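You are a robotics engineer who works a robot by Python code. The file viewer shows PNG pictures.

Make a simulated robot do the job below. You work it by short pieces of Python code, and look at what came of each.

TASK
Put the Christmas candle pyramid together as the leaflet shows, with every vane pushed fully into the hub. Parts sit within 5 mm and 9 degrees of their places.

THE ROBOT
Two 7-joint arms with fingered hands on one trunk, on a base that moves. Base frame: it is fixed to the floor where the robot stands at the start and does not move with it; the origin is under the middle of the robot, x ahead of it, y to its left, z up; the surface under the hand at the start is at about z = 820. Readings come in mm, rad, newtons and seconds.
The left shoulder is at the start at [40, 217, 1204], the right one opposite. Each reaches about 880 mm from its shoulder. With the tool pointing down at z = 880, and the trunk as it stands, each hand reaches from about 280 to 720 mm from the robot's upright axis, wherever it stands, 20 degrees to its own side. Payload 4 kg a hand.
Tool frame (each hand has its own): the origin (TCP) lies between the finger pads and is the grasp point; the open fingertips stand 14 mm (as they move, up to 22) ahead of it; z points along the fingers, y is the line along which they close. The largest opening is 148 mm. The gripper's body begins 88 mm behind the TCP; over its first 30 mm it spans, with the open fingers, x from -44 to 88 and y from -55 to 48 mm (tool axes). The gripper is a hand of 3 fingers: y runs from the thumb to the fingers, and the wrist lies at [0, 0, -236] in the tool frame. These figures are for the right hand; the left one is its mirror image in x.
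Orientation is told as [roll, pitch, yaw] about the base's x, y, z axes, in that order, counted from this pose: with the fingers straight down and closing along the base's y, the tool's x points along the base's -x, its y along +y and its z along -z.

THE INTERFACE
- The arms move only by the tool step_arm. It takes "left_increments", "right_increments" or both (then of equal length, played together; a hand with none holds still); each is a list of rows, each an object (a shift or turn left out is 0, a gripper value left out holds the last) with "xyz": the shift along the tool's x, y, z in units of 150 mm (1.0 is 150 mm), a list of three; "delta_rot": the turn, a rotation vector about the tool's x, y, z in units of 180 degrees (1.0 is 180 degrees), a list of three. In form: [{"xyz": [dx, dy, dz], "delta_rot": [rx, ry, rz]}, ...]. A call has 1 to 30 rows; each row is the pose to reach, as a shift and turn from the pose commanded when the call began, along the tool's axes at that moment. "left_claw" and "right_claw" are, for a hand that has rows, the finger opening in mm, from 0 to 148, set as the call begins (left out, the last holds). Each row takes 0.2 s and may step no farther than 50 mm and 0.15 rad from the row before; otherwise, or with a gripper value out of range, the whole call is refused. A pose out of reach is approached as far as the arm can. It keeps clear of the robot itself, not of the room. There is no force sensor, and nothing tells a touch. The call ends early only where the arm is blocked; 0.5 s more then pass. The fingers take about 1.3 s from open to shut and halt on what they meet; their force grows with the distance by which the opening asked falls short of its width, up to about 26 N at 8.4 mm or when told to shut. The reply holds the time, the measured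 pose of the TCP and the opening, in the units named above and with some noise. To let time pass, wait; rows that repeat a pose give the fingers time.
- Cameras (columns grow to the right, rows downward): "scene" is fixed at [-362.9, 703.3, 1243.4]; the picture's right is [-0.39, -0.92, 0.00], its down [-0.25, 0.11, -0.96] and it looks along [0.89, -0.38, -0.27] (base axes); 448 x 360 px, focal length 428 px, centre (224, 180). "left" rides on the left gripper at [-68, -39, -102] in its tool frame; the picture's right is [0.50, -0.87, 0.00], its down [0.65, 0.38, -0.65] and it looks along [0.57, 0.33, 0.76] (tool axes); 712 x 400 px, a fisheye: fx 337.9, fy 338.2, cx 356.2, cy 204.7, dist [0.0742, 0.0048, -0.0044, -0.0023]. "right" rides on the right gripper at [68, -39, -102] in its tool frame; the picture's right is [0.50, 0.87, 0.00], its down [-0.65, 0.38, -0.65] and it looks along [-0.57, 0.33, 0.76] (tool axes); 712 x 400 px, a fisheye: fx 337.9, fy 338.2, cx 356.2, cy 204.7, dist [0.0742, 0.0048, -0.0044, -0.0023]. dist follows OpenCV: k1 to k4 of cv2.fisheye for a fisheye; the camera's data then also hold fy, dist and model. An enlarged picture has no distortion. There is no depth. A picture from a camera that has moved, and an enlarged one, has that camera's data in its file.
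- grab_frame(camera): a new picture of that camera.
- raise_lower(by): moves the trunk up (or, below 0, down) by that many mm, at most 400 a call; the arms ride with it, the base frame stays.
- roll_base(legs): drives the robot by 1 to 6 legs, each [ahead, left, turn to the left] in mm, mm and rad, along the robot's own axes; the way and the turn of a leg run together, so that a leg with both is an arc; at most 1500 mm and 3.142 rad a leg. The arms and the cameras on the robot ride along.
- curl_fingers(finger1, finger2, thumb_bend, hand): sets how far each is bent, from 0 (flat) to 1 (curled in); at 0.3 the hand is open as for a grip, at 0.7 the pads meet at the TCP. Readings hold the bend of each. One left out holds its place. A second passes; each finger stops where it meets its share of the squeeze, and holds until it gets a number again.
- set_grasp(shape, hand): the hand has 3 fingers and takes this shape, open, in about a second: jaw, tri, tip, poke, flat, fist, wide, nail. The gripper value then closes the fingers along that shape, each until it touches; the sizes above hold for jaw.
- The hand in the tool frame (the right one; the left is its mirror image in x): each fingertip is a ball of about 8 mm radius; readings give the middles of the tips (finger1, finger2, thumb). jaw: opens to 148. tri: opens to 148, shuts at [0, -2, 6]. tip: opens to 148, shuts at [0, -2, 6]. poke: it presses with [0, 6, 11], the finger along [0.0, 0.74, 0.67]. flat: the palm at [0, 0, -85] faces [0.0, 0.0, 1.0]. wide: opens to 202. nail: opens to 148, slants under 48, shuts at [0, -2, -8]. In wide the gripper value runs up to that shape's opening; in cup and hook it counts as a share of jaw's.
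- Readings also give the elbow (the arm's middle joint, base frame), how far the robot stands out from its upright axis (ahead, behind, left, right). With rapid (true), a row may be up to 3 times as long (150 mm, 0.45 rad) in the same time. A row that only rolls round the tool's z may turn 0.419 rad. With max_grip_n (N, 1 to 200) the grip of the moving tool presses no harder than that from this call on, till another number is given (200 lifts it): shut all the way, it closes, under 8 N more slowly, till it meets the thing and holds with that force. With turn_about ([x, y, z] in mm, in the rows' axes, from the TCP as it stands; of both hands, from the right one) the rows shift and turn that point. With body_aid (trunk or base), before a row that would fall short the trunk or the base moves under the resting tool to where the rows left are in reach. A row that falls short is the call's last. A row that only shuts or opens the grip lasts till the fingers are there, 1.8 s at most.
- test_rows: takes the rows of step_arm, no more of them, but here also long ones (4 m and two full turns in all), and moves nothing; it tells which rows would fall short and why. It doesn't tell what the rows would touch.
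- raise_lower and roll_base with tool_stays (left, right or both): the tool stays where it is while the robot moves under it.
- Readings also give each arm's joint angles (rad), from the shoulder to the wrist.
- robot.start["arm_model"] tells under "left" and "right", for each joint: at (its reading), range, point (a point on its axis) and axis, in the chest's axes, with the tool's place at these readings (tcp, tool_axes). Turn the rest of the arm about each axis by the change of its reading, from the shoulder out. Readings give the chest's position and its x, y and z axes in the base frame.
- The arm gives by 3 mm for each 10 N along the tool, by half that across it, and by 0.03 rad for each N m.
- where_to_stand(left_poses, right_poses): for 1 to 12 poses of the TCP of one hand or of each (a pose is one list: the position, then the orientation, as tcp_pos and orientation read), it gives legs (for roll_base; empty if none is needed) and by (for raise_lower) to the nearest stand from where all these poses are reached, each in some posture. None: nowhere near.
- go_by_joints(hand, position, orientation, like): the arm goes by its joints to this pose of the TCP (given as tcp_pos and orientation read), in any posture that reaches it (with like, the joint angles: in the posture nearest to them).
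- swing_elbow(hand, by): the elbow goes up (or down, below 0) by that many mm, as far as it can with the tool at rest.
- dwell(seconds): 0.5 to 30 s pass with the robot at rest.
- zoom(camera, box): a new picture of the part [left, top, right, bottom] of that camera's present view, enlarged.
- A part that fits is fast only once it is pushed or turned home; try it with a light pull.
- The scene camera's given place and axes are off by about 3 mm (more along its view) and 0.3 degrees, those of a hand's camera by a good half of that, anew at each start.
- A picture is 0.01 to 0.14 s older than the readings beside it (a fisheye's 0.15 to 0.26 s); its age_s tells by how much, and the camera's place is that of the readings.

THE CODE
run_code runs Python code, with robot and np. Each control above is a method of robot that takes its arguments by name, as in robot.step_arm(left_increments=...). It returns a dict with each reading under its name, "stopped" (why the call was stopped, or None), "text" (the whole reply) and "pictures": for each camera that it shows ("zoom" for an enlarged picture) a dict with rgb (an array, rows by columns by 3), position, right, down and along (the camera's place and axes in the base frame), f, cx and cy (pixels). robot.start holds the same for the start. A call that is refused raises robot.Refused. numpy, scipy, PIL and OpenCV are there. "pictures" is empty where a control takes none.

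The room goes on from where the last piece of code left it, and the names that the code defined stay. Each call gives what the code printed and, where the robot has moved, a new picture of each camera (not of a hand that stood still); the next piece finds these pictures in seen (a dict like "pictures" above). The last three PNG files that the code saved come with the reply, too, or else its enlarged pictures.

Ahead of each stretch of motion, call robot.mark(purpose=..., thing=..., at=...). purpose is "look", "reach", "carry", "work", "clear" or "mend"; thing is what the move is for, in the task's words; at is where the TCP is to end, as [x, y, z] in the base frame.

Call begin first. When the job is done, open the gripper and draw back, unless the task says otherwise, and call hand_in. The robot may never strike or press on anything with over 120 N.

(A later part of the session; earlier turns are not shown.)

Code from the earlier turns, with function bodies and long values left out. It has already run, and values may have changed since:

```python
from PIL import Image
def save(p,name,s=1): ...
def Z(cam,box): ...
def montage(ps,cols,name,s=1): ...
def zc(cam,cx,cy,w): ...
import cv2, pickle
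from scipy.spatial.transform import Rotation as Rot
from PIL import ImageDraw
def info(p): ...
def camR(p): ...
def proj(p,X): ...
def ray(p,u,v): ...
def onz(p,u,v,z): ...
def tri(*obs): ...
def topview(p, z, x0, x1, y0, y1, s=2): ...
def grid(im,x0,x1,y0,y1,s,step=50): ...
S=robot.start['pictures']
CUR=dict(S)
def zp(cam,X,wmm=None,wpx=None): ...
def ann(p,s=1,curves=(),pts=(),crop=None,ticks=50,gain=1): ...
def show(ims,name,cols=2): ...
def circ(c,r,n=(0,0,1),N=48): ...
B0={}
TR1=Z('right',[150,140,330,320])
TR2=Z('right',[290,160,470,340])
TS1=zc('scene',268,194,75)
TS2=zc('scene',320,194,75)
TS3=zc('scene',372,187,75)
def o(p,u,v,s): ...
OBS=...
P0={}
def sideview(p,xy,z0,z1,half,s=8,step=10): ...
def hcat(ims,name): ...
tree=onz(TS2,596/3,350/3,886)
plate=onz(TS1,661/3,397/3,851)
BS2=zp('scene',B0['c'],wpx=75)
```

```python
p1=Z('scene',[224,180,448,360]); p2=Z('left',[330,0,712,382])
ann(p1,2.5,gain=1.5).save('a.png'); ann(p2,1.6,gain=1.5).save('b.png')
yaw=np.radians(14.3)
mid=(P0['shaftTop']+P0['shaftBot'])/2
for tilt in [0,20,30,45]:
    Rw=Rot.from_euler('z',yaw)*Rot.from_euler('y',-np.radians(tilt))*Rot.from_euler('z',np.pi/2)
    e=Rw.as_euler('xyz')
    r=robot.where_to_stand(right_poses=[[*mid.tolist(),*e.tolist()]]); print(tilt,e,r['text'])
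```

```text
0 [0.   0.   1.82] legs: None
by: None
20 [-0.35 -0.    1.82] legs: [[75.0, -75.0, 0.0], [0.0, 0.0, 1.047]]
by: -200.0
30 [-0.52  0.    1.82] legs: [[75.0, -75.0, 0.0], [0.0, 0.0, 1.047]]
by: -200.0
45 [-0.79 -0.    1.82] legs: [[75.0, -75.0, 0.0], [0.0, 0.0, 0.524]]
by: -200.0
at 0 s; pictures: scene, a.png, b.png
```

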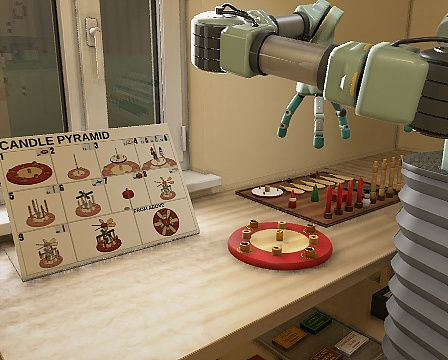

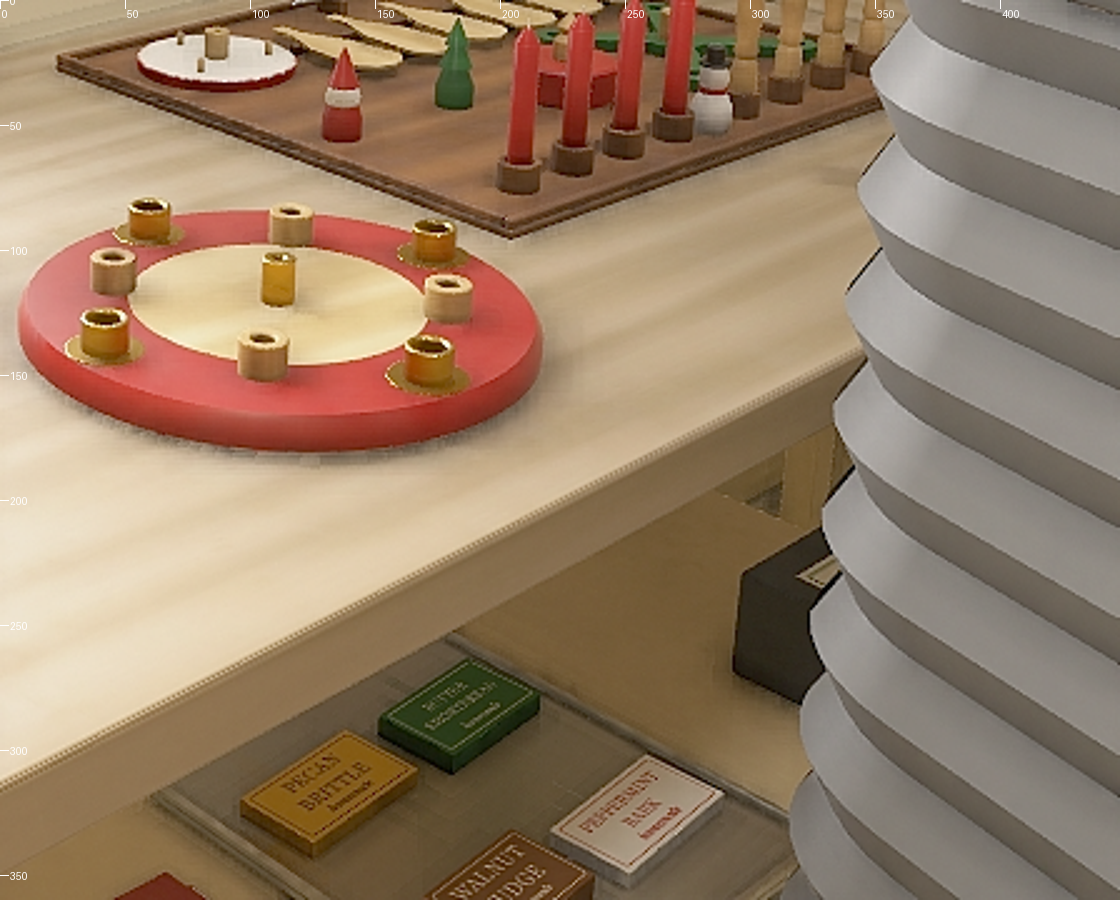

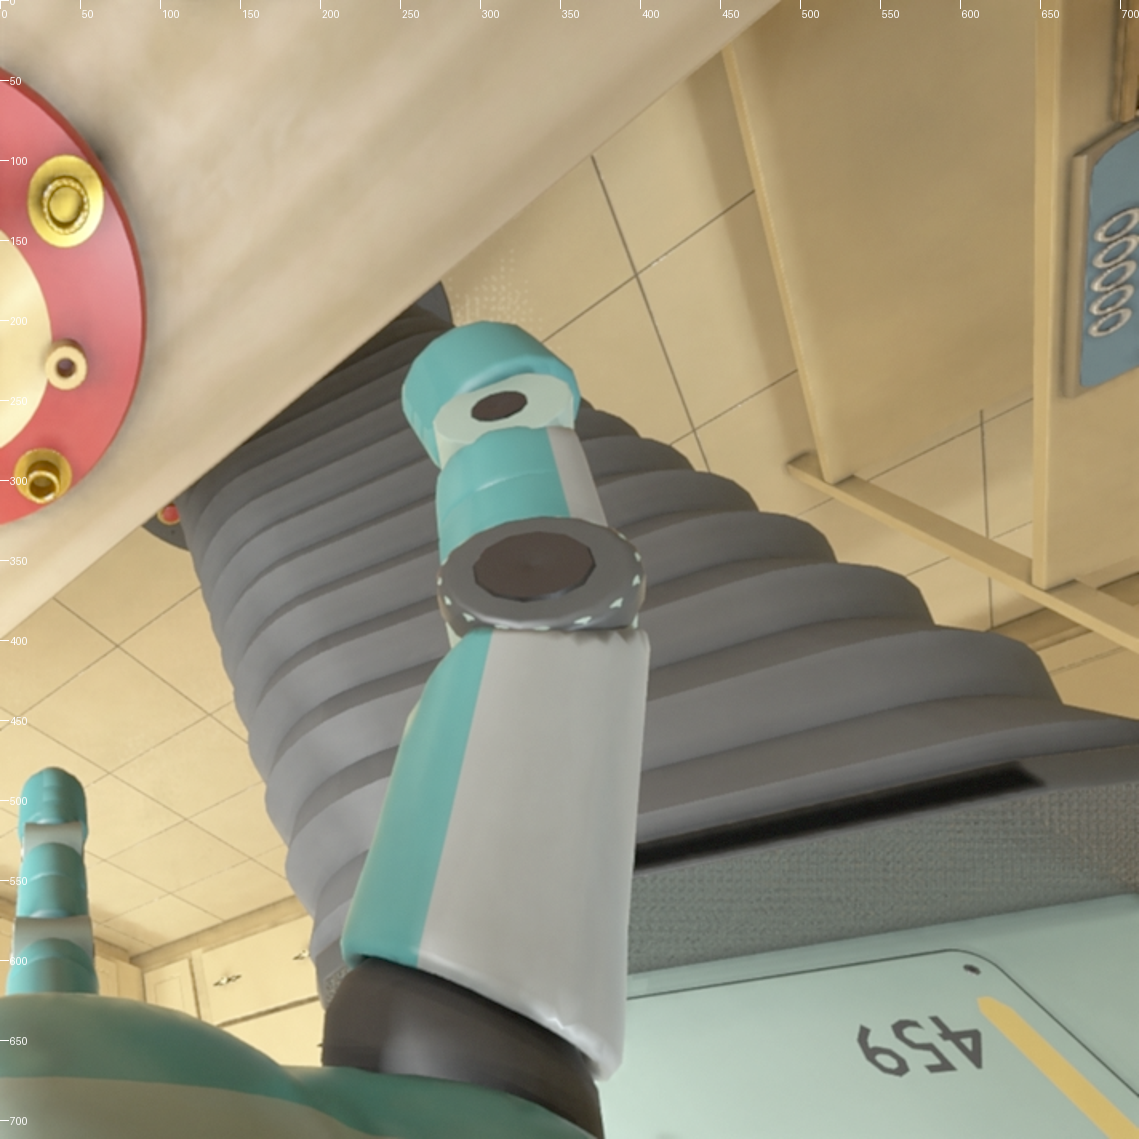

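```python
R0=np.diag([-1.,1,-1])
def e2R(e): return Rot.from_euler('xyz',e).as_matrix()@R0
def R2e(R): return Rot.from_matrix(R@R0.T).as_euler('xyz')
def Rz(a): return Rot.from_euler('z',np.radians(a)).as_matrix()
def Ry(a): return Rot.from_euler('y',np.radians(a)).as_matrix()
def Rx(a): return Rot.from_euler('x',np.radians(a)).as_matrix()
def pose6(p,R): return [*map(float,p),*map(float,R2e(R))]
for tgt in [[700,-200,850],[750,-200,850],[800,-200,850],[850,-200,850],[880,-200,850],[750,0,850],[800,0,850],[830,0,850],[860,0,850],[900,-400,850],[700,200,850],[750,200,850],[800,200,850]]:
    r=robot.where_to_stand(right_poses=[[*tgt,0,0,0]]); print(tgt,r['text'].replace('\n',' '))
print(Ry(0))
# column outline
p=S['scene']
for uv in [(401,165),(394,190),(386,330)]:
    o_,d=ray(p,*uv); n=np.array([-d[1],d[0]]);n/=np.linalg.norm(n); print(uv,n,n@o_[:2])
print(onz(S['scene'],160,360,820),onz(S['scene'],392,253,820))
```

```text
[700, -200, 850] legs: [[75.0, -75.0, 0.0], [0.0, 0.0, 0.524]] by: 0.0
[750, -200, 850] legs: [[75.0, -75.0, 0.0], [0.0, 0.0, 0.524]] by: -100.0
[800, -200, 850] legs: [[75.0, -150.0, 0.0], [0.0, 0.0, 1.047]] by: -100.0
[850, -200, 850] legs: [[75.0, -150.0, 0.0], [0.0, 0.0, 1.047]] by: -100.0
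[880, -200, 850] legs: [[75.0, -150.0, 0.0], [0.0, 0.0, 1.047]] by: -100.0
[750, 0, 850] legs: [[75.0, -75.0, 0.0], [0.0, 0.0, 1.047]] by: -200.0
[800, 0, 850] legs: [[75.0, -75.0, 0.0], [0.0, 0.0, 1.571]] by: -100.0
[830, 0, 850] legs: [[75.0, -75.0, 0.0], [0.0, 0.0, 1.571]] by: -100.0
[860, 0, 850] legs: [[75.0, -75.0, 0.0], [0.0, 0.0, 1.571]] by: -100.0
[900, -400, 850] legs: None by: None
[700, 200, 850] legs: [[0.0, 150.0, 0.0], [0.0, 0.0, 1.047]] by: -200.0
[750, 200, 850] legs: [[75.0, -75.0, 0.0], [0.0, 0.0, 1.571]] by: -100.0
[800, 200, 850] legs: [[75.0, -75.0, 0.0], [0.0, 0.0, 1.571]] by: -100.0
[[1. 0. 0.]
 [0. 1. 0.]
 [0. 0. 1.]]
(401, 165) [0.72 0.69] 224.7649353426215
(394, 190) [0.72 0.7 ] 231.30628029917514
(386, 330) [0.73 0.69] 218.37286600369612
[167.31 578.39 820.  ] [313.91  -5.64 820.  ]
at 0 s; pictures: scene
```

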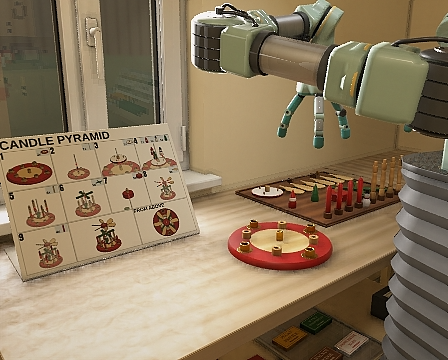

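```python
TA=np.radians(14.3); U=np.array([np.cos(TA),np.sin(TA),0]); V=np.array([-np.sin(TA),np.cos(TA),0]); ZZ=np.array([0,0,1.])
def uv(X): X=np.array(X,float); return np.array([X[:2]@U[:2]-304,X[:2]@V[:2]])
def T(u,v,z): return U*(u+304)+V*v+ZZ*z
for q in [(265,800),(222,670),(835,555),(760,505),(935,620)]:
    o_,d=ray(p2,q[0]/1.6,q[1]/1.6); n=np.array([-d[1],d[0]]);n/=np.linalg.norm(n); s=n@(o_[:2]-[3.1,0]); n*=np.sign(s); print(q,np.degrees(np.arctan2(n[1],n[0])).round(0),abs(s).round(1))
for q in [(640,865),(1040,785),(640,890),(1130,760)]:
    print([onz(p2,q[0]/1.6,q[1]/1.6,z) for z in (960,980,1000)])
print('shelf foot',onz(p2,790/1.6,465/1.6,0),uv(onz(p2,790/1.6,465/1.6,0)))
for q in [(722,45),(828,480)]: print([uv(onz(p2,q[0]/1.6,q[1]/1.6,z)) for z in (100,200,300)])
for q in [(440,283),(143,525),(185,548)]: print('base',[onz(p2,q[0]/1.6,q[1]/1.6,z) for z in (200,300)])
f1=zc('scene',315,112,90); f2=Z('scene',[170,0,448,200])
show([ann(f1,2.2),ann(f2,1.6)],'a.png',1)
f3=Z('left',[500,0,712,212]); f4=Z('right',[0,100,300,400]);f5=Z('right',[380,200,580,400])
show([ann(f3,.9),ann(f4,.9),ann(f5,.9)],'b.png',2)
```

```text
(265, 800) 82.0 171.5
(222, 670) 81.0 175.3
(835, 555) -54.0 208.9
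(760, 505) -54.0 211.3
(935, 620) -54.0 206.9
[array([-97.34, -61.22, 960.  ]), array([-44.59, -46.74, 980.  ]), array([   8.16,  -32.26, 1000.  ])]
[array([-102.29, -276.22,  960.  ]), array([ -49.1 , -242.65,  980.  ]), array([   4.09, -209.09, 1000.  ])]
[array([-144.35,  -63.16,  960.  ]), array([-87.43, -48.51, 980.  ]), array([ -30.51,  -33.86, 1000.  ])]
[array([ -93.01, -312.49,  960.  ]), array([ -40.64, -275.7 ,  980.  ]), array([  11.72, -238.92, 1000.  ])]
shelf foot [-782.89 -946.61    0.  ] [-1296.45  -723.91]
[array([-364.45, -677.59]), array([-312.19, -617.37]), array([-259.94, -557.14])]
[array([-1262.  ,  -714.03]), array([-1127.05,  -650.45]), array([-992.09, -586.87])]
base [array([  42.  , -279.19,  200.  ]), array([  88.16, -240.51,  300.  ])]
base [array([-115.36,  260.22,  200.  ]), array([-53.22, 244.16, 300.  ])]
base [array([-203.11,  211.2 ,  200.  ]), array([-132.07,  200.11,  300.  ])]
at 0 s; pictures: a.png, b.png
```

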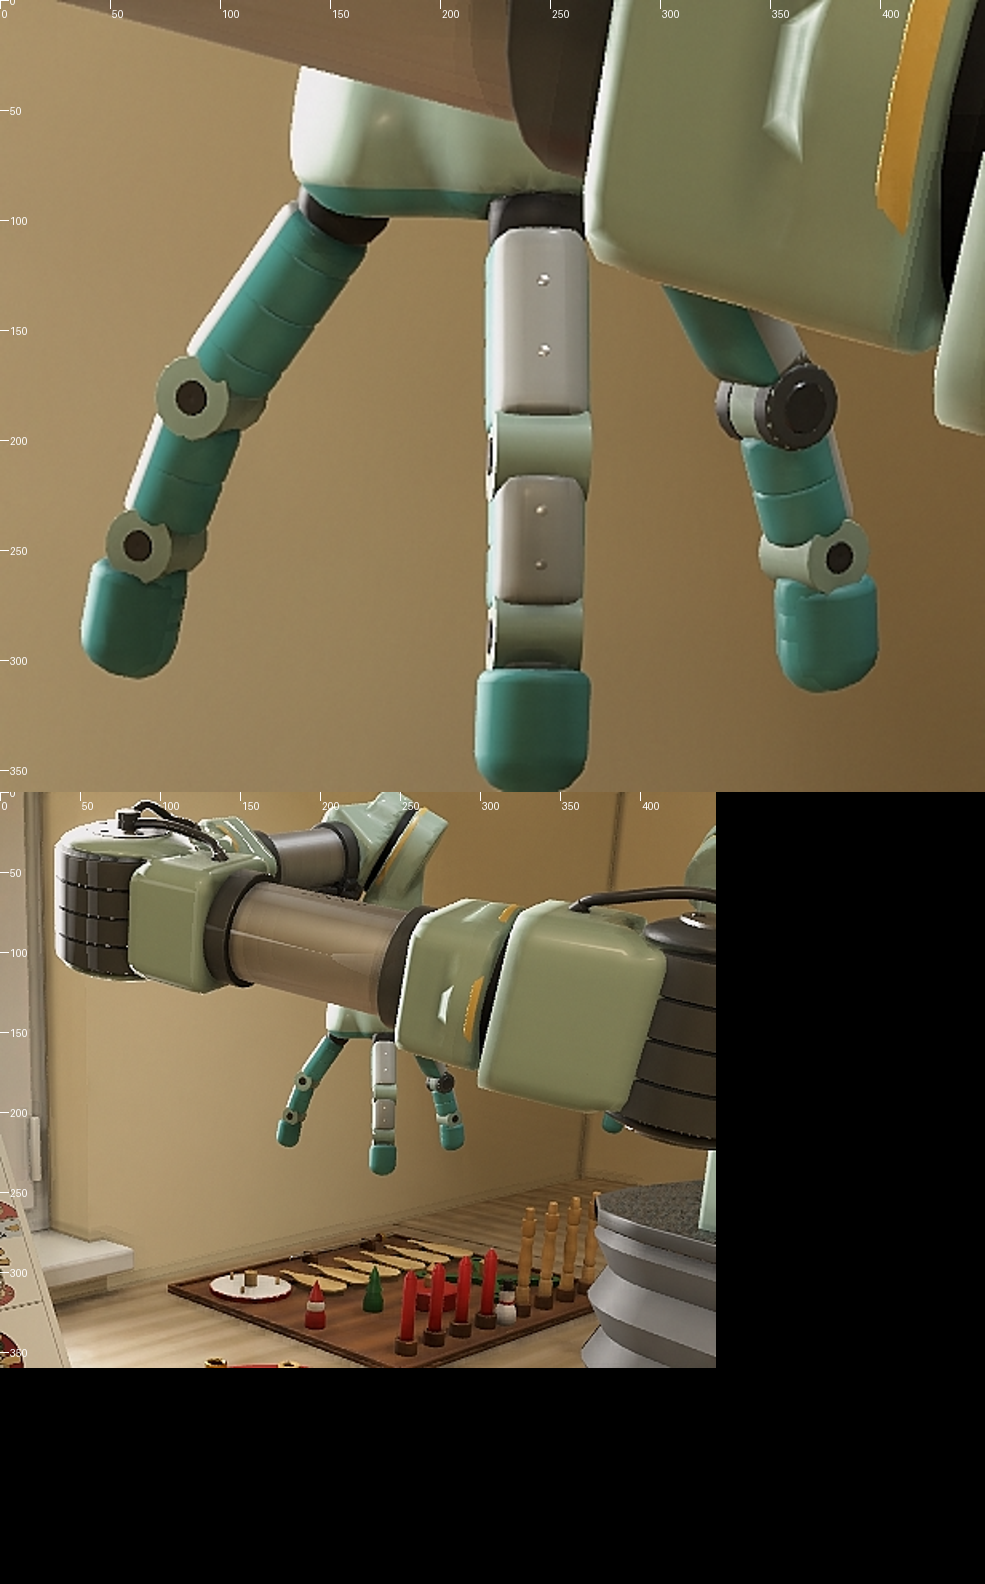

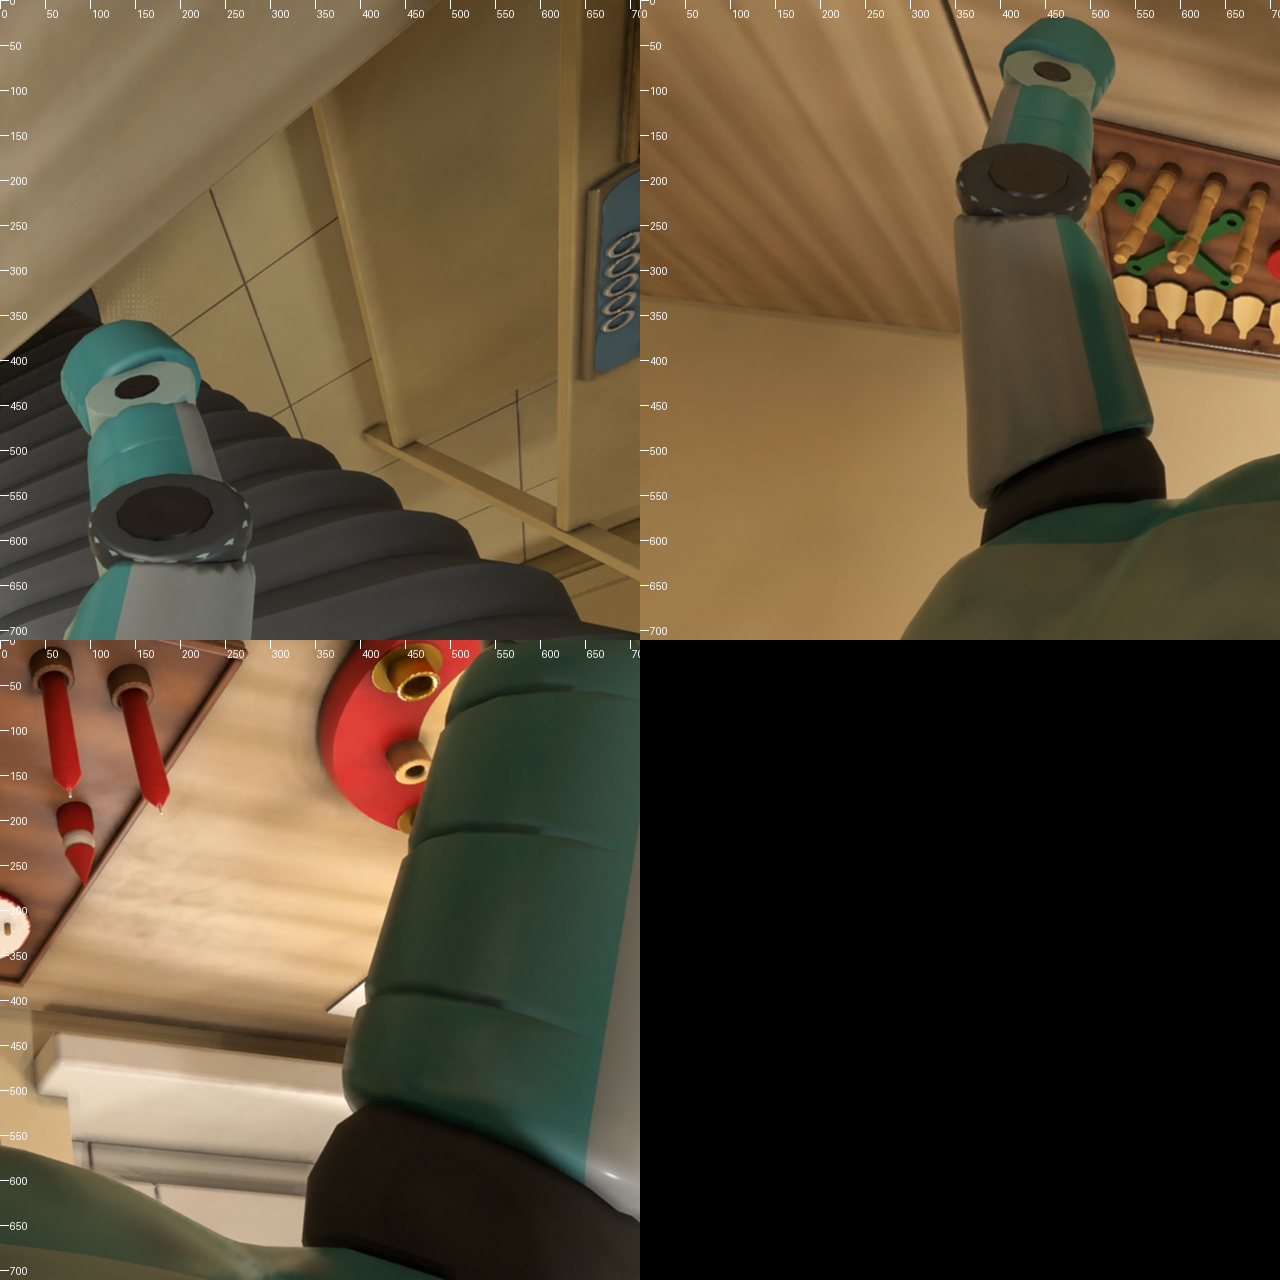

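```python
AM=robot.start['arm_model']
def rotm(a,t):
    K=np.array([[0,-a[2],a[1]],[a[2],0,-a[0]],[-a[1],a[0],0]]); return np.eye(3)+np.sin(t)*K+(1-np.cos(t))*K@K
class Arm:
    def __init__(s,h):
        m=AM[h]; s.at=np.array(m['at']); s.rg=np.array(m['range']); s.pt=np.array(m['point']); s.ax=np.array(m['axis']); s.ax/=np.linalg.norm(s.ax,axis=1)[:,None]
        s.tcp=np.array(m['tcp']); s.R=np.array(m['tool_axes']).T
    def fk(s,q):
        R=np.eye(3);t=np.zeros(3);P=[];A=[]
        for i in range(7):
            P.append(R@s.pt[i]+t);A.append(R@s.ax[i])
            Ri=rotm(s.ax[i],q[i]-s.at[i]); t=R@(s.pt[i]-Ri@s.pt[i])+t; R=R@Ri
        return R@s.tcp+t,R@s.R,np.array(P),np.array(A)
    def ik(s,p,R,q0,it=60,mid=0.0):
        q=np.array(q0,float); c=s.rg.mean(1); hw=(s.rg[:,1]-s.rg[:,0])/2
        for k in range(it):
            pp,RR,P,A=s.fk(q)
            e=np.r_[(p-pp)/300,Rot.from_matrix(R@RR.T).as_rotvec()]
            J=np.r_[np.cross(A,pp-P).T/300,A.T]
            Ji=J.T@np.linalg.inv(J@J.T+1e-3*np.eye(6)); dq=Ji@e
            if k<it-10 and mid: dq+=(np.eye(7)-Ji@J)@(-mid*((q-c)/hw)**5)
            elif np.linalg.norm(e)<1e-4: break
            dq*=min(1,0.4/np.abs(dq).max()); q=np.clip(q+dq,s.rg[:,0]+.03,s.rg[:,1]-.03)
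        pp,RR,P,A=s.fk(q)
        return q,np.linalg.norm(p-pp)+300*np.linalg.norm(Rot.from_matrix(R@RR.T).as_rotvec()),P
ARM={h:Arm(h) for h in('left','right')}
def chest(u,v,h,z):
    return T(u,v,z),Rz(h+14.3)
def frame(zdir,xdir):
    z=np.array(zdir,float);z/=np.linalg.norm(z); x=np.array(xdir,float);x-=z*(x@z);x/=np.linalg.norm(x); return np.c_[x,np.cross(z,x),z]
def D(a): return U*np.cos(np.radians(a))+V*np.sin(np.radians(a))   # table-frame azimuth
def vert(xaz): return frame(-ZZ,D(xaz))
def lean(R,az,th): # lean the hand body toward table azimuth az by th
    return rotm(np.cross(ZZ,D(az)),np.radians(th))@R
print('wall',uv(onz(TS1,200/3,335/3,820)),uv(onz(TS1,800/3,190/3,820)),uv(onz(TR1,600/2,1340/2,820)),uv(onz(TR1,600/2,1395/2,820)))
for k in P0: print(k,uv(P0[k]),P0[k][2].round(1))
for k in B0: print(k,uv(B0[k]),B0[k][2].round(1))
print('leaflet',uv(onz(S['scene'],199,233,820)),uv(onz(S['scene'],23,281,820)))
def reach(hand,st,p,R,q0=None,n=1):
    c,Rc=chest(*st); A=ARM[hand]; best=None
    rng=np.random.default_rng(0)
    for i in range(n):
        qs=(A.at if q0 is None else q0) if i==0 else A.rg[:,0]+rng.random(7)*(A.rg[:,1]-A.rg[:,0])
        q,e,P=A.ik(Rc.T@(p-c),Rc.T@R,qs,mid=.15)
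        mg=np.minimum(q-A.rg[:,0],A.rg[:,1]-q)
        if best is None or (e>1,-mg.min())<(best[1]>1,-best[3]): best=(q,e,P@Rc.T+c,mg.min())
    return best
C=B0['c'].copy()
tests={'shaft':(T(540,-365,846),vert(90)),'plate':(T(497,-158,850),lean(vert(180),200,33)),'plate2':(T(497,-158,850),lean(vert(270),270,33)),
'shaftins60':(T(179,99,980),frame(D(60),ZZ)),'shaftins90':(T(179,99,980),frame(D(90),ZZ)),'shaftins30':(T(179,99,980),frame(D(30),ZZ)),
'plateins':(T(179,99,890),lean(vert(240),240,33)),'platetop':(T(179,99,1090),lean(vert(240),240,33)),
'post3':(T(231,-486,945),vert(180)),'snow':(T(225,-306,860),vert(180)),'hubins':(T(179,99,1100),vert(225)),'postins':(T(238,150,960),vert(225))}
for st in [(-250,-200,45,1104),(-250,-200,60,1104),(-250,-200,60,1154),(-250,-150,60,1154),(-250,-250,70,1154)]:
    print(st)
    for k,(p,R) in tests.items():
        q,e,P,mg=reach('right',st,p,R); print('  ',k,q,round(e,1),'elbow',uv(P[3]).round(),P[3][2].round())
```

```text
wall [ 663.46 -188.51] [ 672.87 -365.26] [ 656.22 -444.72] [ 690.6  -444.86]
cand0 [ 231.53 -138.43] 922.9
cand1 [ 231.66 -185.18] 922.9
cand2 [ 231.62 -232.08] 922.9
cand3 [ 231.56 -278.72] 923.1
santa [ 351.22 -123.31] 882.4
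snow [ 225.07 -306.28] 878.4
hub [ 321.24 -292.97] 880.8
post0 [ 231.14 -347.03] 956.2
post1 [ 231.15 -393.51] 956.1
post2 [ 230.82 -439.79] 956.4
shaftTop [ 541.38 -271.36] 839.9
shaftBot [ 538.98 -485.4 ] 841.0
collar [ 540.54 -457.16] 840.0
pegA [ 478.63 -127.18] 842.6
x_far_l [ 392.61 -372.  ] 834.7
x_far_r [ 390.51 -481.2 ] 835.7
v5tab [ 515.47 -490.81] 836.2
v4tab [ 515.03 -438.61] 836.6
v3tab [ 515.25 -387.03] 836.2
v2tab [ 515.11 -335.32] 836.1
v1tab [ 514.48 -283.44] 836.4
v0tab [ 514.97 -231.76] 836.2
traycorner [569.12 -82.48] 830.5
c [179.25  98.66] 859.1
w0 [230.21  39.31] 853.3
w1 [238.54 149.62] 853.5
w2 [128.48 157.7 ] 853.1
w3 [120.23  47.53] 853.1
b0 [279.02  91.13] 853.1
b1 [186.81 198.29] 853.2
b2 [ 79.4  106.05] 853.1
b3 [171.79  -1.23] 853.0
leaflet [366.16 200.86] [374.8  620.15]
(-250, -200, 45, 1104)
   shaft [ 1.42  1.2  -1.41  0.83 -2.24  1.89  2.94] 0.0 elbow [ 273. -448.] 1087.0
   plate [ 1.21  1.21 -1.29  1.72 -2.59  1.43  2.53] 0.0 elbow [ 267. -459.] 1060.0
   plate2 [ 1.27  1.19 -1.31  1.15 -1.59  1.36  0.24] 0.0 elbow [ 271. -449.] 1066.0
   shaftins60 [ 0.18 -0.37  0.31  2.47 -2.83  1.52  2.97] 224.5 elbow [ -96. -177.] 772.0
   shaftins90 [ 0.45 -0.37  0.57  2.26 -2.83  2.15  2.97] 95.5 elbow [ -31. -121.] 806.0
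   shaftins30 [ 2.18 -0.37 -2.54  2.27 -2.83  2.14  0.92] 104.4 elbow [ 26. -20.] 1276.0
   plateins [ 1.57  0.61 -1.63  2.15 -2.66  1.63  2.43] 0.0 elbow [ 282. -236.] 1103.0
   platetop [ 2.03  0.59 -1.56  1.98 -2.15  1.71  2.22] 0.0 elbow [ 255. -251.] 1250.0
   post3 [ 1.09  2.23 -1.13  2.21 -1.84  1.73  1.85] 0.0 elbow [  20. -667.] 1210.0
   snow [ 1.08  1.64 -1.15  2.41 -2.16  1.81  2.56] 0.0 elbow [ 191. -583.] 1116.0
   hubins [ 2.14  0.32 -1.81  1.32 -1.72  2.05  1.84] 0.0 elbow [ 203. -176.] 1293.0
   postins [ 1.84  0.26 -1.8   1.13 -1.86  1.87  1.8 ] 0.0 elbow [ 221. -129.] 1195.0
(-250, -200, 60, 1104)
   shaft [ 1.28  1.63 -1.41  1.02 -2.04  1.77  2.97] 15.7 elbow [ 276. -453.] 1107.0
   plate [ 1.2   1.64 -1.42  1.88 -2.49  1.25  2.72] 0.0 elbow [ 275. -455.] 1107.0
   plate2 [ 1.14  1.62 -1.38  1.33 -1.32  1.17  0.24] 0.0 elbow [ 278. -450.] 1106.0
   shaftins60 [ 2.21 -0.37 -2.54  2.48 -2.83  2.17  1.64] 363.4 elbow [-33.  41.] 1285.0
   shaftins90 [ 0.48 -0.3   0.9   2.43 -2.83  2.33  2.97] 95.6 elbow [-28. -78.] 799.0
   shaftins30 [ 2.13 -0.37 -2.54  2.48 -2.83  2.28  1.05] 174.1 elbow [-24.  52.] 1263.0
   plateins [ 1.52  0.94 -1.58  2.36 -2.75  1.79  2.47] 0.0 elbow [ 314. -208.] 1093.0
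   platetop [ 2.1   0.89 -1.58  2.18 -2.22  1.89  2.26] 0.0 elbow [ 292. -221.] 1235.0
   post3 [ 1.36  2.54 -1.33  2.2  -1.97  1.92  1.62] 39.5 elbow [  17. -633.] 1169.0
   snow [ 1.27  2.1  -1.46  2.48 -2.09  1.62  2.55] 12.0 elbow [ 166. -573.] 1155.0
   hubins [ 2.21  0.67 -1.82  1.6  -1.8   2.13  2.  ] 0.0 elbow [ 255. -164.] 1281.0
   postins [ 1.87  0.67 -1.79  1.47 -1.94  1.9   1.99] 0.0 elbow [ 277. -127.] 1190.0
(-250, -200, 60, 1154)
   shaft [ 1.12  1.6  -1.46  0.98 -1.83  1.55  2.97] 36.1 elbow [ 281. -444.] 1150.0
   plate [ 1.05  1.6  -1.43  1.84 -2.55  1.1   2.87] 0.0 elbow [ 281. -444.] 1149.0
   plate2 [ 1.02  1.58 -1.42  1.29 -1.17  1.02  0.17] 0.0 elbow [ 284. -438.] 1145.0
   shaftins60 [ 2.03 -0.37 -2.54  2.48 -2.83  2.25  1.6 ] 372.1 elbow [-19.  64.] 1283.0
   shaftins90 [ 0.39 -0.35  0.93  2.34 -2.83  2.21  2.97] 20.2 elbow [-58. -96.] 837.0
   shaftins30 [ 1.98 -0.37 -2.54  2.41 -2.83  2.33  1.07] 201.8 elbow [-16.  70.] 1267.0
   plateins [ 1.44  0.93 -1.68  2.34 -2.83  1.69  2.56] 16.2 elbow [ 312. -207.] 1121.0
   platetop [ 1.97  0.91 -1.57  2.26 -2.33  1.86  2.33] 0.0 elbow [ 302. -216.] 1252.0
   post3 [ 1.22  2.54 -1.53  2.23 -1.86  1.51  1.79] 38.7 elbow [  23. -624.] 1253.0
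   snow [ 1.31  2.05 -1.7   2.48 -2.22  1.49  2.65] 0.0 elbow [ 179. -566.] 1188.0
   hubins [ 2.09  0.71 -1.77  1.7  -1.85  2.05  2.11] 0.0 elbow [ 272. -162.] 1297.0
   postins [ 1.76  0.69 -1.76  1.5  -1.99  1.83  2.05] 0.0 elbow [ 284. -125.] 1207.0
(-250, -150, 60, 1154)
   shaft [ 1.08  1.64 -1.5   0.91 -1.72  1.51  2.97] 0.0 elbow [ 274. -408.] 1155.0
   plate [ 1.32  1.72 -1.73  1.87 -2.5   1.01  2.82] 0.0 elbow [ 259. -431.] 1156.0
   plate2 [ 1.03  1.65 -1.5   1.27 -1.04  1.03  0.01] 0.0 elbow [ 272. -411.] 1157.0
   shaftins60 [ 1.93 -0.37 -2.54  2.48 -2.83  2.4   1.69] 406.0 elbow [-14. 124.] 1251.0
   shaftins90 [-0.34  0.9   0.05  2.4   0.6  -0.29  2.  ] 0.0 elbow [ 180. -412.] 933.0
   shaftins30 [ 1.93 -0.37 -2.54  2.48 -2.83  2.44  1.19] 210.9 elbow [-14. 125.] 1250.0
   plateins [ 1.43  1.05 -1.71  2.48 -2.83  1.71  2.58] 42.6 elbow [ 319. -200.] 1123.0
   platetop [ 1.98  1.03 -1.51  2.4  -2.31  1.92  2.32] 0.0 elbow [ 310. -207.] 1243.0
   post3 [ 1.14  2.54 -1.61  2.11 -1.75  1.39  1.62] 83.0 elbow [  27. -568.] 1271.0
   snow [ 1.25  2.2  -1.72  2.45 -2.16  1.38  2.5 ] 0.0 elbow [ 133. -543.] 1211.0
   hubins [ 2.12  0.84 -1.74  1.87 -1.86  2.09  2.15] 0.0 elbow [ 287. -154.] 1290.0
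   postins [ 1.76  0.82 -1.73  1.7  -2.03  1.86  2.1 ] 0.0 elbow [ 302. -122.] 1202.0
(-250, -250, 70, 1154)
   shaft [ 1.91  1.83 -2.02  1.08 -2.12  1.72  2.97] 40.9 elbow [ 284. -469.] 1121.0
   plate [ 1.44  1.74 -1.83  1.88 -2.58  1.13  2.93] 0.0 elbow [ 296. -449.] 1151.0
   plate2 [ 1.07  1.74 -1.59  1.35 -1.    0.89  0.18] 0.0 elbow [ 299. -442.] 1169.0
   shaftins60 [ 2.04 -0.37 -2.54  2.48 -2.83  2.21  1.6 ] 401.5 elbow [-69.  50.] 1284.0
   shaftins90 [-0.21  0.75  0.09  2.34  0.63 -0.49  2.  ] 0.0 elbow [ 192. -401.] 889.0
   shaftins30 [ 1.97 -0.23 -2.54  2.39 -2.83  2.35  0.99] 218.8 elbow [-15.  56.] 1270.0
   plateins [ 1.42  1.05 -1.66  2.31 -2.83  1.7   2.58] 17.2 elbow [ 318. -200.] 1123.0
   platetop [ 2.01  1.02 -1.62  2.24 -2.37  1.92  2.33] 0.0 elbow [ 310. -208.] 1246.0
   post3 [ 1.15  2.54 -1.62  2.32 -1.8   1.38  1.9 ] 148.5 elbow [  95. -615.] 1267.0
   snow [ 1.46  2.19 -1.81  2.48 -2.27  1.59  2.68] 23.9 elbow [ 197. -574.] 1169.0
   hubins [ 2.11  0.83 -1.81  1.67 -1.91  2.1   2.11] 0.0 elbow [ 279. -158.] 1288.0
   postins [ 1.76  0.82 -1.76  1.47 -2.02  1.86  2.05] 0.0 elbow [ 288. -125.] 1202.0
at 0 s; pictures: none, as the robot has not moved
```

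```python
tests={'shaft':(T(540,-361,846),vert(90)),'shaft10':(T(540,-361,846),lean(vert(90),180,10)),'plate':(T(497,-158,850),lean(vert(180),200,33)),'plate2':(T(497,-158,850),lean(vert(270),270,33)),
'shaftins120':(T(179,99,962),frame(D(120),ZZ)),'shaftins135':(T(179,99,962),frame(D(135),ZZ)),'shaftins150':(T(179,99,962),frame(D(150),ZZ)),
'plateins':(T(179,99,890),lean(vert(240),240,33)),'platetop':(T(179,99,1090),lean(vert(240),240,33)),
'post3':(T(231,-486,945),vert(180)),'snow':(T(225,-306,860),vert(180)),'hubins':(T(179,99,1100),vert(225)),'postins':(T(238,150,960),vert(225)),'vane5':(T(474,-491,846),vert(210)),'vane0':(T(474,-232,846),vert(210))}
for st in [(-255,-185,45,1204),(-255,-185,38,1204),(-255,-150,45,1204)]:
    print(st)
    for k,(p,R) in tests.items():
        q,e,P,mg=reach('right',st,p,R); print('  ',k,q,round(e,1),'elbow',uv(P[3]).round(),P[3][2].round())
st=(-255,-185,45,1204)
for pt in [(-200,170,1100),(-190,200,1080),(-200,200,1050)]:
  for cam_az in [165,180,200]:
    R=lean(vert(cam_az+180-30),cam_az,15)
    q,e,P,mg=reach('left',st,T(*pt),R); print(pt,cam_az,q,round(e,1),uv(P[3]).round(),P[3][2].round(),uv(T(*pt)+R@[-68,-39,-102]))
```

```text
(-255, -185, 45, 1204)
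   shaft [ 1.18  1.1  -1.33  0.61 -2.07  1.63  2.93] 0.0 elbow [ 270. -407.] 1139.0
   shaft10 [ 0.58  1.08 -0.27  1.02 -2.74  1.8   2.97] 8.0 elbow [ 235. -451.] 1071.0
   plate [ 0.83  1.15 -1.05  1.61 -2.69  1.24  2.58] 0.0 elbow [ 248. -444.] 1100.0
   plate2 [ 1.06  1.12 -1.29  0.99 -1.43  1.19  0.08] 0.0 elbow [ 263. -420.] 1123.0
   shaftins120 [ 0.83  0.9  -1.24  1.61 -0.32  0.76  2.53] 0.0 elbow [ 247. -368.] 1043.0
   shaftins135 [ 0.82  0.75 -1.06  1.33 -0.77  1.29  2.6 ] 0.0 elbow [ 240. -319.] 1022.0
   shaftins150 [ 0.96  0.58 -1.13  0.97 -1.01  1.82  2.35] 0.0 elbow [ 240. -248.] 1034.0
   plateins [ 1.38  0.64 -1.74  2.11 -2.83  1.5   2.52] 16.1 elbow [ 275. -235.] 1141.0
   platetop [ 1.8   0.65 -1.58  2.15 -2.39  1.68  2.34] 0.0 elbow [ 274. -241.] 1278.0
   post3 [ 1.04  2.17 -1.47  2.2  -1.9   1.33  2.01] 0.0 elbow [  37. -648.] 1300.0
   snow [ 0.8   1.62 -1.28  2.32 -2.29  1.43  2.71] 0.0 elbow [ 192. -562.] 1203.0
   hubins [ 1.95  0.43 -1.75  1.56 -1.84  1.9   2.06] 0.0 elbow [ 238. -174.] 1328.0
   postins [ 1.66  0.33 -1.78  1.24 -1.96  1.72  1.94] 0.0 elbow [ 237. -127.] 1231.0
   vane5 [ 1.04  1.49 -1.46  1.02 -1.78  1.41  0.91] 0.0 elbow [ 215. -532.] 1178.0
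   vane0 [ 1.32  1.12 -1.61  1.17 -2.01  1.53  1.43] 0.0 elbow [ 273. -410.] 1159.0
(-255, -185, 38, 1204)
   shaft [ 1.31  0.77 -1.55  0.19 -1.93  1.63  2.72] 1.3 elbow [ 265. -349.] 1135.0
   shaft10 [ 0.89  0.96 -0.61  0.89 -2.69  1.74  2.97] 11.7 elbow [ 233. -445.] 1083.0
   plate [ 1.03  0.99 -1.24  1.51 -2.66  1.23  2.54] 0.0 elbow [ 239. -440.] 1098.0
   plate2 [ 1.15  0.91 -1.31  0.83 -1.52  1.28  0.01] 0.0 elbow [ 253. -405.] 1113.0
   shaftins120 [ 0.79  0.7  -1.09  1.5  -0.67  0.87  2.75] 0.0 elbow [ 213. -367.] 1008.0
   shaftins135 [ 0.86  0.55 -1.    1.19 -0.97  1.42  2.63] 0.0 elbow [ 212. -309.] 1006.0
   shaftins150 [ 1.05  0.37 -1.19  0.74 -1.12  1.98  2.25] 0.0 elbow [ 215. -228.] 1040.0
   plateins [ 1.33  0.5  -1.67  2.01 -2.83  1.49  2.41] 0.5 elbow [ 253. -252.] 1125.0
   platetop [ 1.8   0.51 -1.59  2.05 -2.35  1.6   2.31] 0.0 elbow [ 255. -254.] 1283.0
   post3 [ 0.98  1.99 -1.32  2.18 -1.95  1.43  2.04] 0.0 elbow [  41. -666.] 1278.0
   snow [ 0.8   1.42 -1.15  2.26 -2.37  1.65  2.58] 0.0 elbow [ 178. -574.] 1158.0
   hubins [ 1.94  0.26 -1.75  1.43 -1.8   1.88  1.98] 0.0 elbow [ 212. -178.] 1331.0
   postins [ 1.65  0.14 -1.79  1.06 -1.92  1.72  1.82] 0.0 elbow [ 206. -126.] 1229.0
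   vane5 [ 1.21  1.31 -1.54  0.93 -1.89  1.5   0.88] 0.0 elbow [ 210. -533.] 1162.0
   vane0 [ 1.38  0.91 -1.68  1.03 -1.98  1.54  1.38] 0.0 elbow [ 263. -399.] 1157.0
(-255, -150, 45, 1204)
   shaft [ 1.18  1.13 -1.39  0.56 -1.99  1.61  2.85] 0.0 elbow [ 268. -382.] 1142.0
   shaft10 [ 0.55  1.17 -0.35  0.99 -2.57  1.69  2.97] 12.1 elbow [ 231. -439.] 1089.0
   plate [ 0.73  1.23 -0.98  1.64 -2.64  1.19  2.57] 0.0 elbow [ 238. -437.] 1108.0
   plate2 [ 1.04  1.18 -1.29  0.99 -1.38  1.2   0.01] 0.0 elbow [ 257. -405.] 1128.0
   shaftins120 [ 0.77  0.98 -1.22  1.68 -0.3   0.79  2.48] 0.0 elbow [ 243. -365.] 1051.0
   shaftins135 [ 0.8   0.84 -1.1   1.41 -0.7   1.28  2.55] 0.0 elbow [ 243. -318.] 1033.0
   shaftins150 [ 0.93  0.69 -1.16  1.1  -0.96  1.78  2.36] 0.0 elbow [ 247. -251.] 1037.0
   plateins [ 1.39  0.72 -1.79  2.22 -2.83  1.5   2.56] 35.1 elbow [ 281. -229.] 1147.0
   platetop [ 1.8   0.74 -1.54  2.26 -2.4   1.72  2.34] 0.0 elbow [ 280. -237.] 1272.0
   post3 [ 1.03  2.23 -1.52  2.13 -1.84  1.28  1.89] 0.0 elbow [  19. -617.] 1308.0
   snow [ 0.9   1.72 -1.43  2.32 -2.25  1.33  2.66] 0.0 elbow [ 169. -548.] 1223.0
   hubins [ 1.95  0.52 -1.73  1.7  -1.85  1.91  2.1 ] 0.0 elbow [ 251. -171.] 1326.0
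   postins [ 1.66  0.44 -1.77  1.41 -1.99  1.72  2.  ] 0.0 elbow [ 255. -127.] 1231.0
   vane5 [ 1.01  1.5  -1.47  0.92 -1.71  1.4   0.8 ] 0.0 elbow [ 212. -501.] 1179.0
   vane0 [ 1.29  1.19 -1.58  1.2  -2.01  1.53  1.39] 0.0 elbow [ 265. -400.] 1160.0
(-200, 170, 1100) 165 [ 1.8   1.11 -1.25  2.48 -1.77  1.86  0.9 ] 35.7 [-480.  343.] 1258.0 [-244.71  252.15]
(-200, 170, 1100) 180 [ 1.84  1.09 -1.27  2.48 -1.81  1.88  1.21] 61.4 [-474.  343.] 1266.0 [-264.45  237.77]
(-200, 170, 1100) 200 [ 1.92  1.04 -1.33  2.48 -1.87  1.92  1.62] 86.1 [-458.  343.] 1284.0 [-283.74  211.65]
(-190, 200, 1080) 165 [ 1.73  1.15 -1.31  2.47 -1.86  1.84  0.78] 0.0 [-489.  342.] 1242.0 [-234.71  282.15]
(-190, 200, 1080) 180 [ 1.77  1.13 -1.33  2.48 -1.91  1.86  1.1 ] 22.8 [-484.  343.] 1249.0 [-254.45  267.77]
(-190, 200, 1080) 200 [ 1.85  1.09 -1.39  2.48 -1.98  1.89  1.51] 51.4 [-470.  344.] 1264.0 [-273.74  241.65]
(-200, 200, 1050) 165 [ 1.62  1.2  -1.29  2.48 -1.93  1.8   0.79] 25.2 [-504.  339.] 1222.0 [-244.71  282.15]
(-200, 200, 1050) 180 [ 1.66  1.18 -1.32  2.48 -1.99  1.82  1.1 ] 55.1 [-499.  340.] 1227.0 [-264.45  267.77]
(-200, 200, 1050) 200 [ 1.74  1.14 -1.4   2.48 -2.07  1.87  1.52] 85.8 [-484.  344.] 1241.0 [-283.74  241.65]
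at 0 s; pictures: none, as the robot has not moved
```

```python
LAST=robot.start
def upd(r):
    global LAST
    if 'right_tcp_pos' in r: LAST=r
    for k,v in r.get('pictures',{}).items():
        if k!='zoom': CUR[k]=v
    return r
def meas(h,r=None):
    r=r or LAST; return np.array(r[h+'_tcp_pos']),e2R(r[h+'_orientation'])
def arc_leg(xy,head):
    x,y,h=LAST['robot x, y, heading']; d=(Rz(-np.degrees(h))@np.r_[np.array(xy[:2])-[x,y],0])[:2]; th=head-h
    M=np.array([[np.sin(th),-(1-np.cos(th))],[1-np.cos(th),np.sin(th)]])/th if abs(th)>1e-3 else np.eye(2)
    a=np.linalg.solve(M,d); return [float(a[0]),float(a[1]),float(th)]
leg=arc_leg(T(-255,-170,0),np.radians(59.3)); print(leg)
robot.mark(purpose='reach',thing='shaft',at=T(540,-361,846).tolist())
r=upd(robot.roll_base(legs=[leg])); print(r['text']); print(uv(r['robot x, y, heading']))
```

```text
[-0.9222400030322666, -183.3699405510177, 1.0299802464326375]
time: 3.1
left_tcp_pos: [180.7, 289.9, 1083.6]
left_orientation: [-0.002, 0.0, 1.044]
left_width: 147.8
left_shape: jaw
left_bend: [0.3, 0.3, 0.3]
left_fingertips: [[-70.9, 40.6, 6.1], [70.5, 41.5, 5.6], [0.0, -82.1, 6.4]]
left_joint angles: [1.792, 0.625, -1.47, 1.983, -2.039, 2.114, -0.911]
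left_elbow: [-91.0, 349.7, 1276.2]
right_tcp_pos: [472.1, 82.7, 1079.0]
right_orientation: [0.0, 0.003, 1.045]
right_width: 147.9
right_shape: jaw
right_bend: [0.3, 0.3, 0.3]
right_fingertips: [[71.4, 40.3, 5.4], [-70.5, 40.4, 5.7], [-0.6, -82.2, 6.1]]
right_joint angles: [1.653, 0.834, -1.271, 2.138, -2.187, 2.332, 2.053]
right_elbow: [642.0, -126.3, 1235.1]
trunk travel left (down, up): [-375.0, 131.0]
robot x, y, heading: [84.0, -151.5, 1.048]
stands out: [525.0, 276.0, 471.0, 539.0]
chest position: [89.2, -147.2, 1203.6]
chest axes: [[0.5039, 0.8638, -0.0043], [-0.8638, 0.5039, 0.0], [0.0022, 0.0037, 1.0]]
[-260.02 -167.55]
at 3 s; pictures: scene, right, left
```

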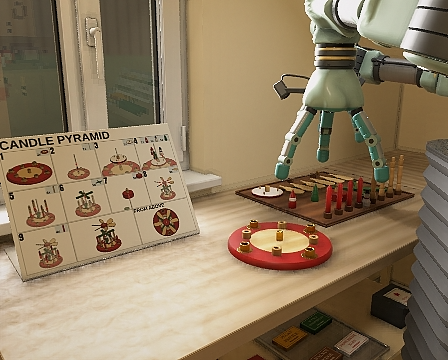

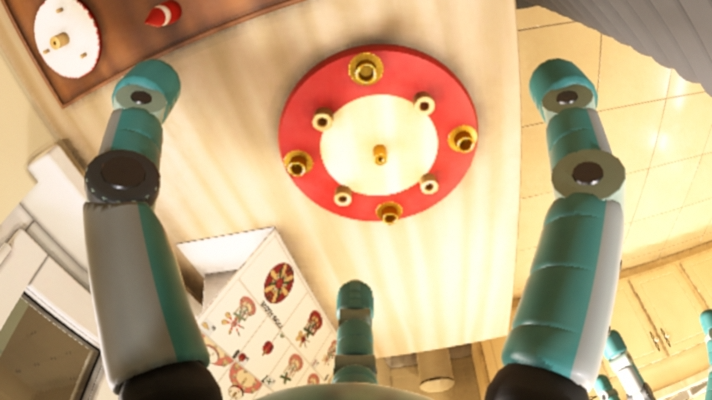

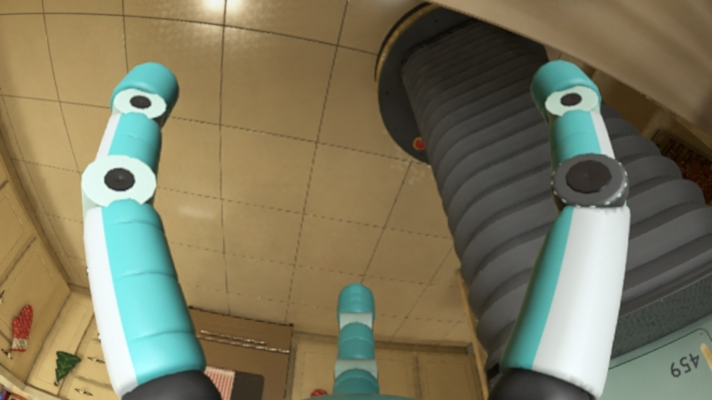

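```python
for h in('right','left'):
    for rr in (robot.start,LAST):
        p,R=meas(h,rr); c=rr['pictures'][h]; print(h,R.T@(c['position']-p),np.round(R.T@c['along'],4).tolist(),np.round(R.T@c['right'],4).tolist())
BR=Z('right',[275,35,485,245]); PR=Z('right',[10,0,130,110])
ann(BR,2,pts=list(B0.values())).save('a.png'); ann(PR,1.5).save('b.png')
hs=zc('scene',325,120,130); ann(hs,2.5).save('c.png')
```

```text
right [  66.85  -39.03 -103.5 ] [-0.5678, 0.3274, 0.7553] [0.4995, 0.8663, -0.0]
Traceback (most recent call last):
  File "code18", line 4, in <module>
    p,R=meas(h,rr); c=rr['pictures'][h]; print(h,R.T@(c['position']-p),np.round(R.T@c['along'],4).tolist(),np.round(R.T@c['right'],4).tolist())
                      ~~~~~~~~~~~~~~^^^
KeyError: 'right'
at 3 s; pictures: none, as the robot has not moved
```

```python
print(LAST['pictures'].keys(), seen.keys())
CUR.update(seen)
for h in('right','left'):
    for rr,c in ((robot.start,S[h]),(LAST,seen[h])):
        p,R=meas(h,rr); print(h,R.T@(c['position']-p),np.round(R.T@c['along'],4).tolist(),np.round(R.T@c['right'],4).tolist())
BR=Z('right',[275,35,485,245]); PR=Z('right',[10,0,130,110])
ann(BR,2,pts=list(B0.values())).save('a.png'); 
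hs=zc('scene',325,120,130); show([ann(PR,1),ann(hs,2)],'b.png')
```

```text
dict_keys([]) dict_keys(['scene', 'right', 'left'])
right [  66.85  -39.03 -103.5 ] [-0.5678, 0.3274, 0.7553] [0.4995, 0.8663, -0.0]
right [  66.5   -40.14 -102.  ] [-0.5676, 0.3254, 0.7563] [0.4984, 0.8669, 0.0011]
left [ -66.92  -39.73 -102.42] [0.5669, 0.3265, 0.7563] [0.5005, -0.8657, -0.0016]
left [ -68.1   -38.92 -102.92] [0.5666, 0.3287, 0.7555] [0.5001, -0.866, 0.0017]
at 3 s; pictures: a.png, b.png
```

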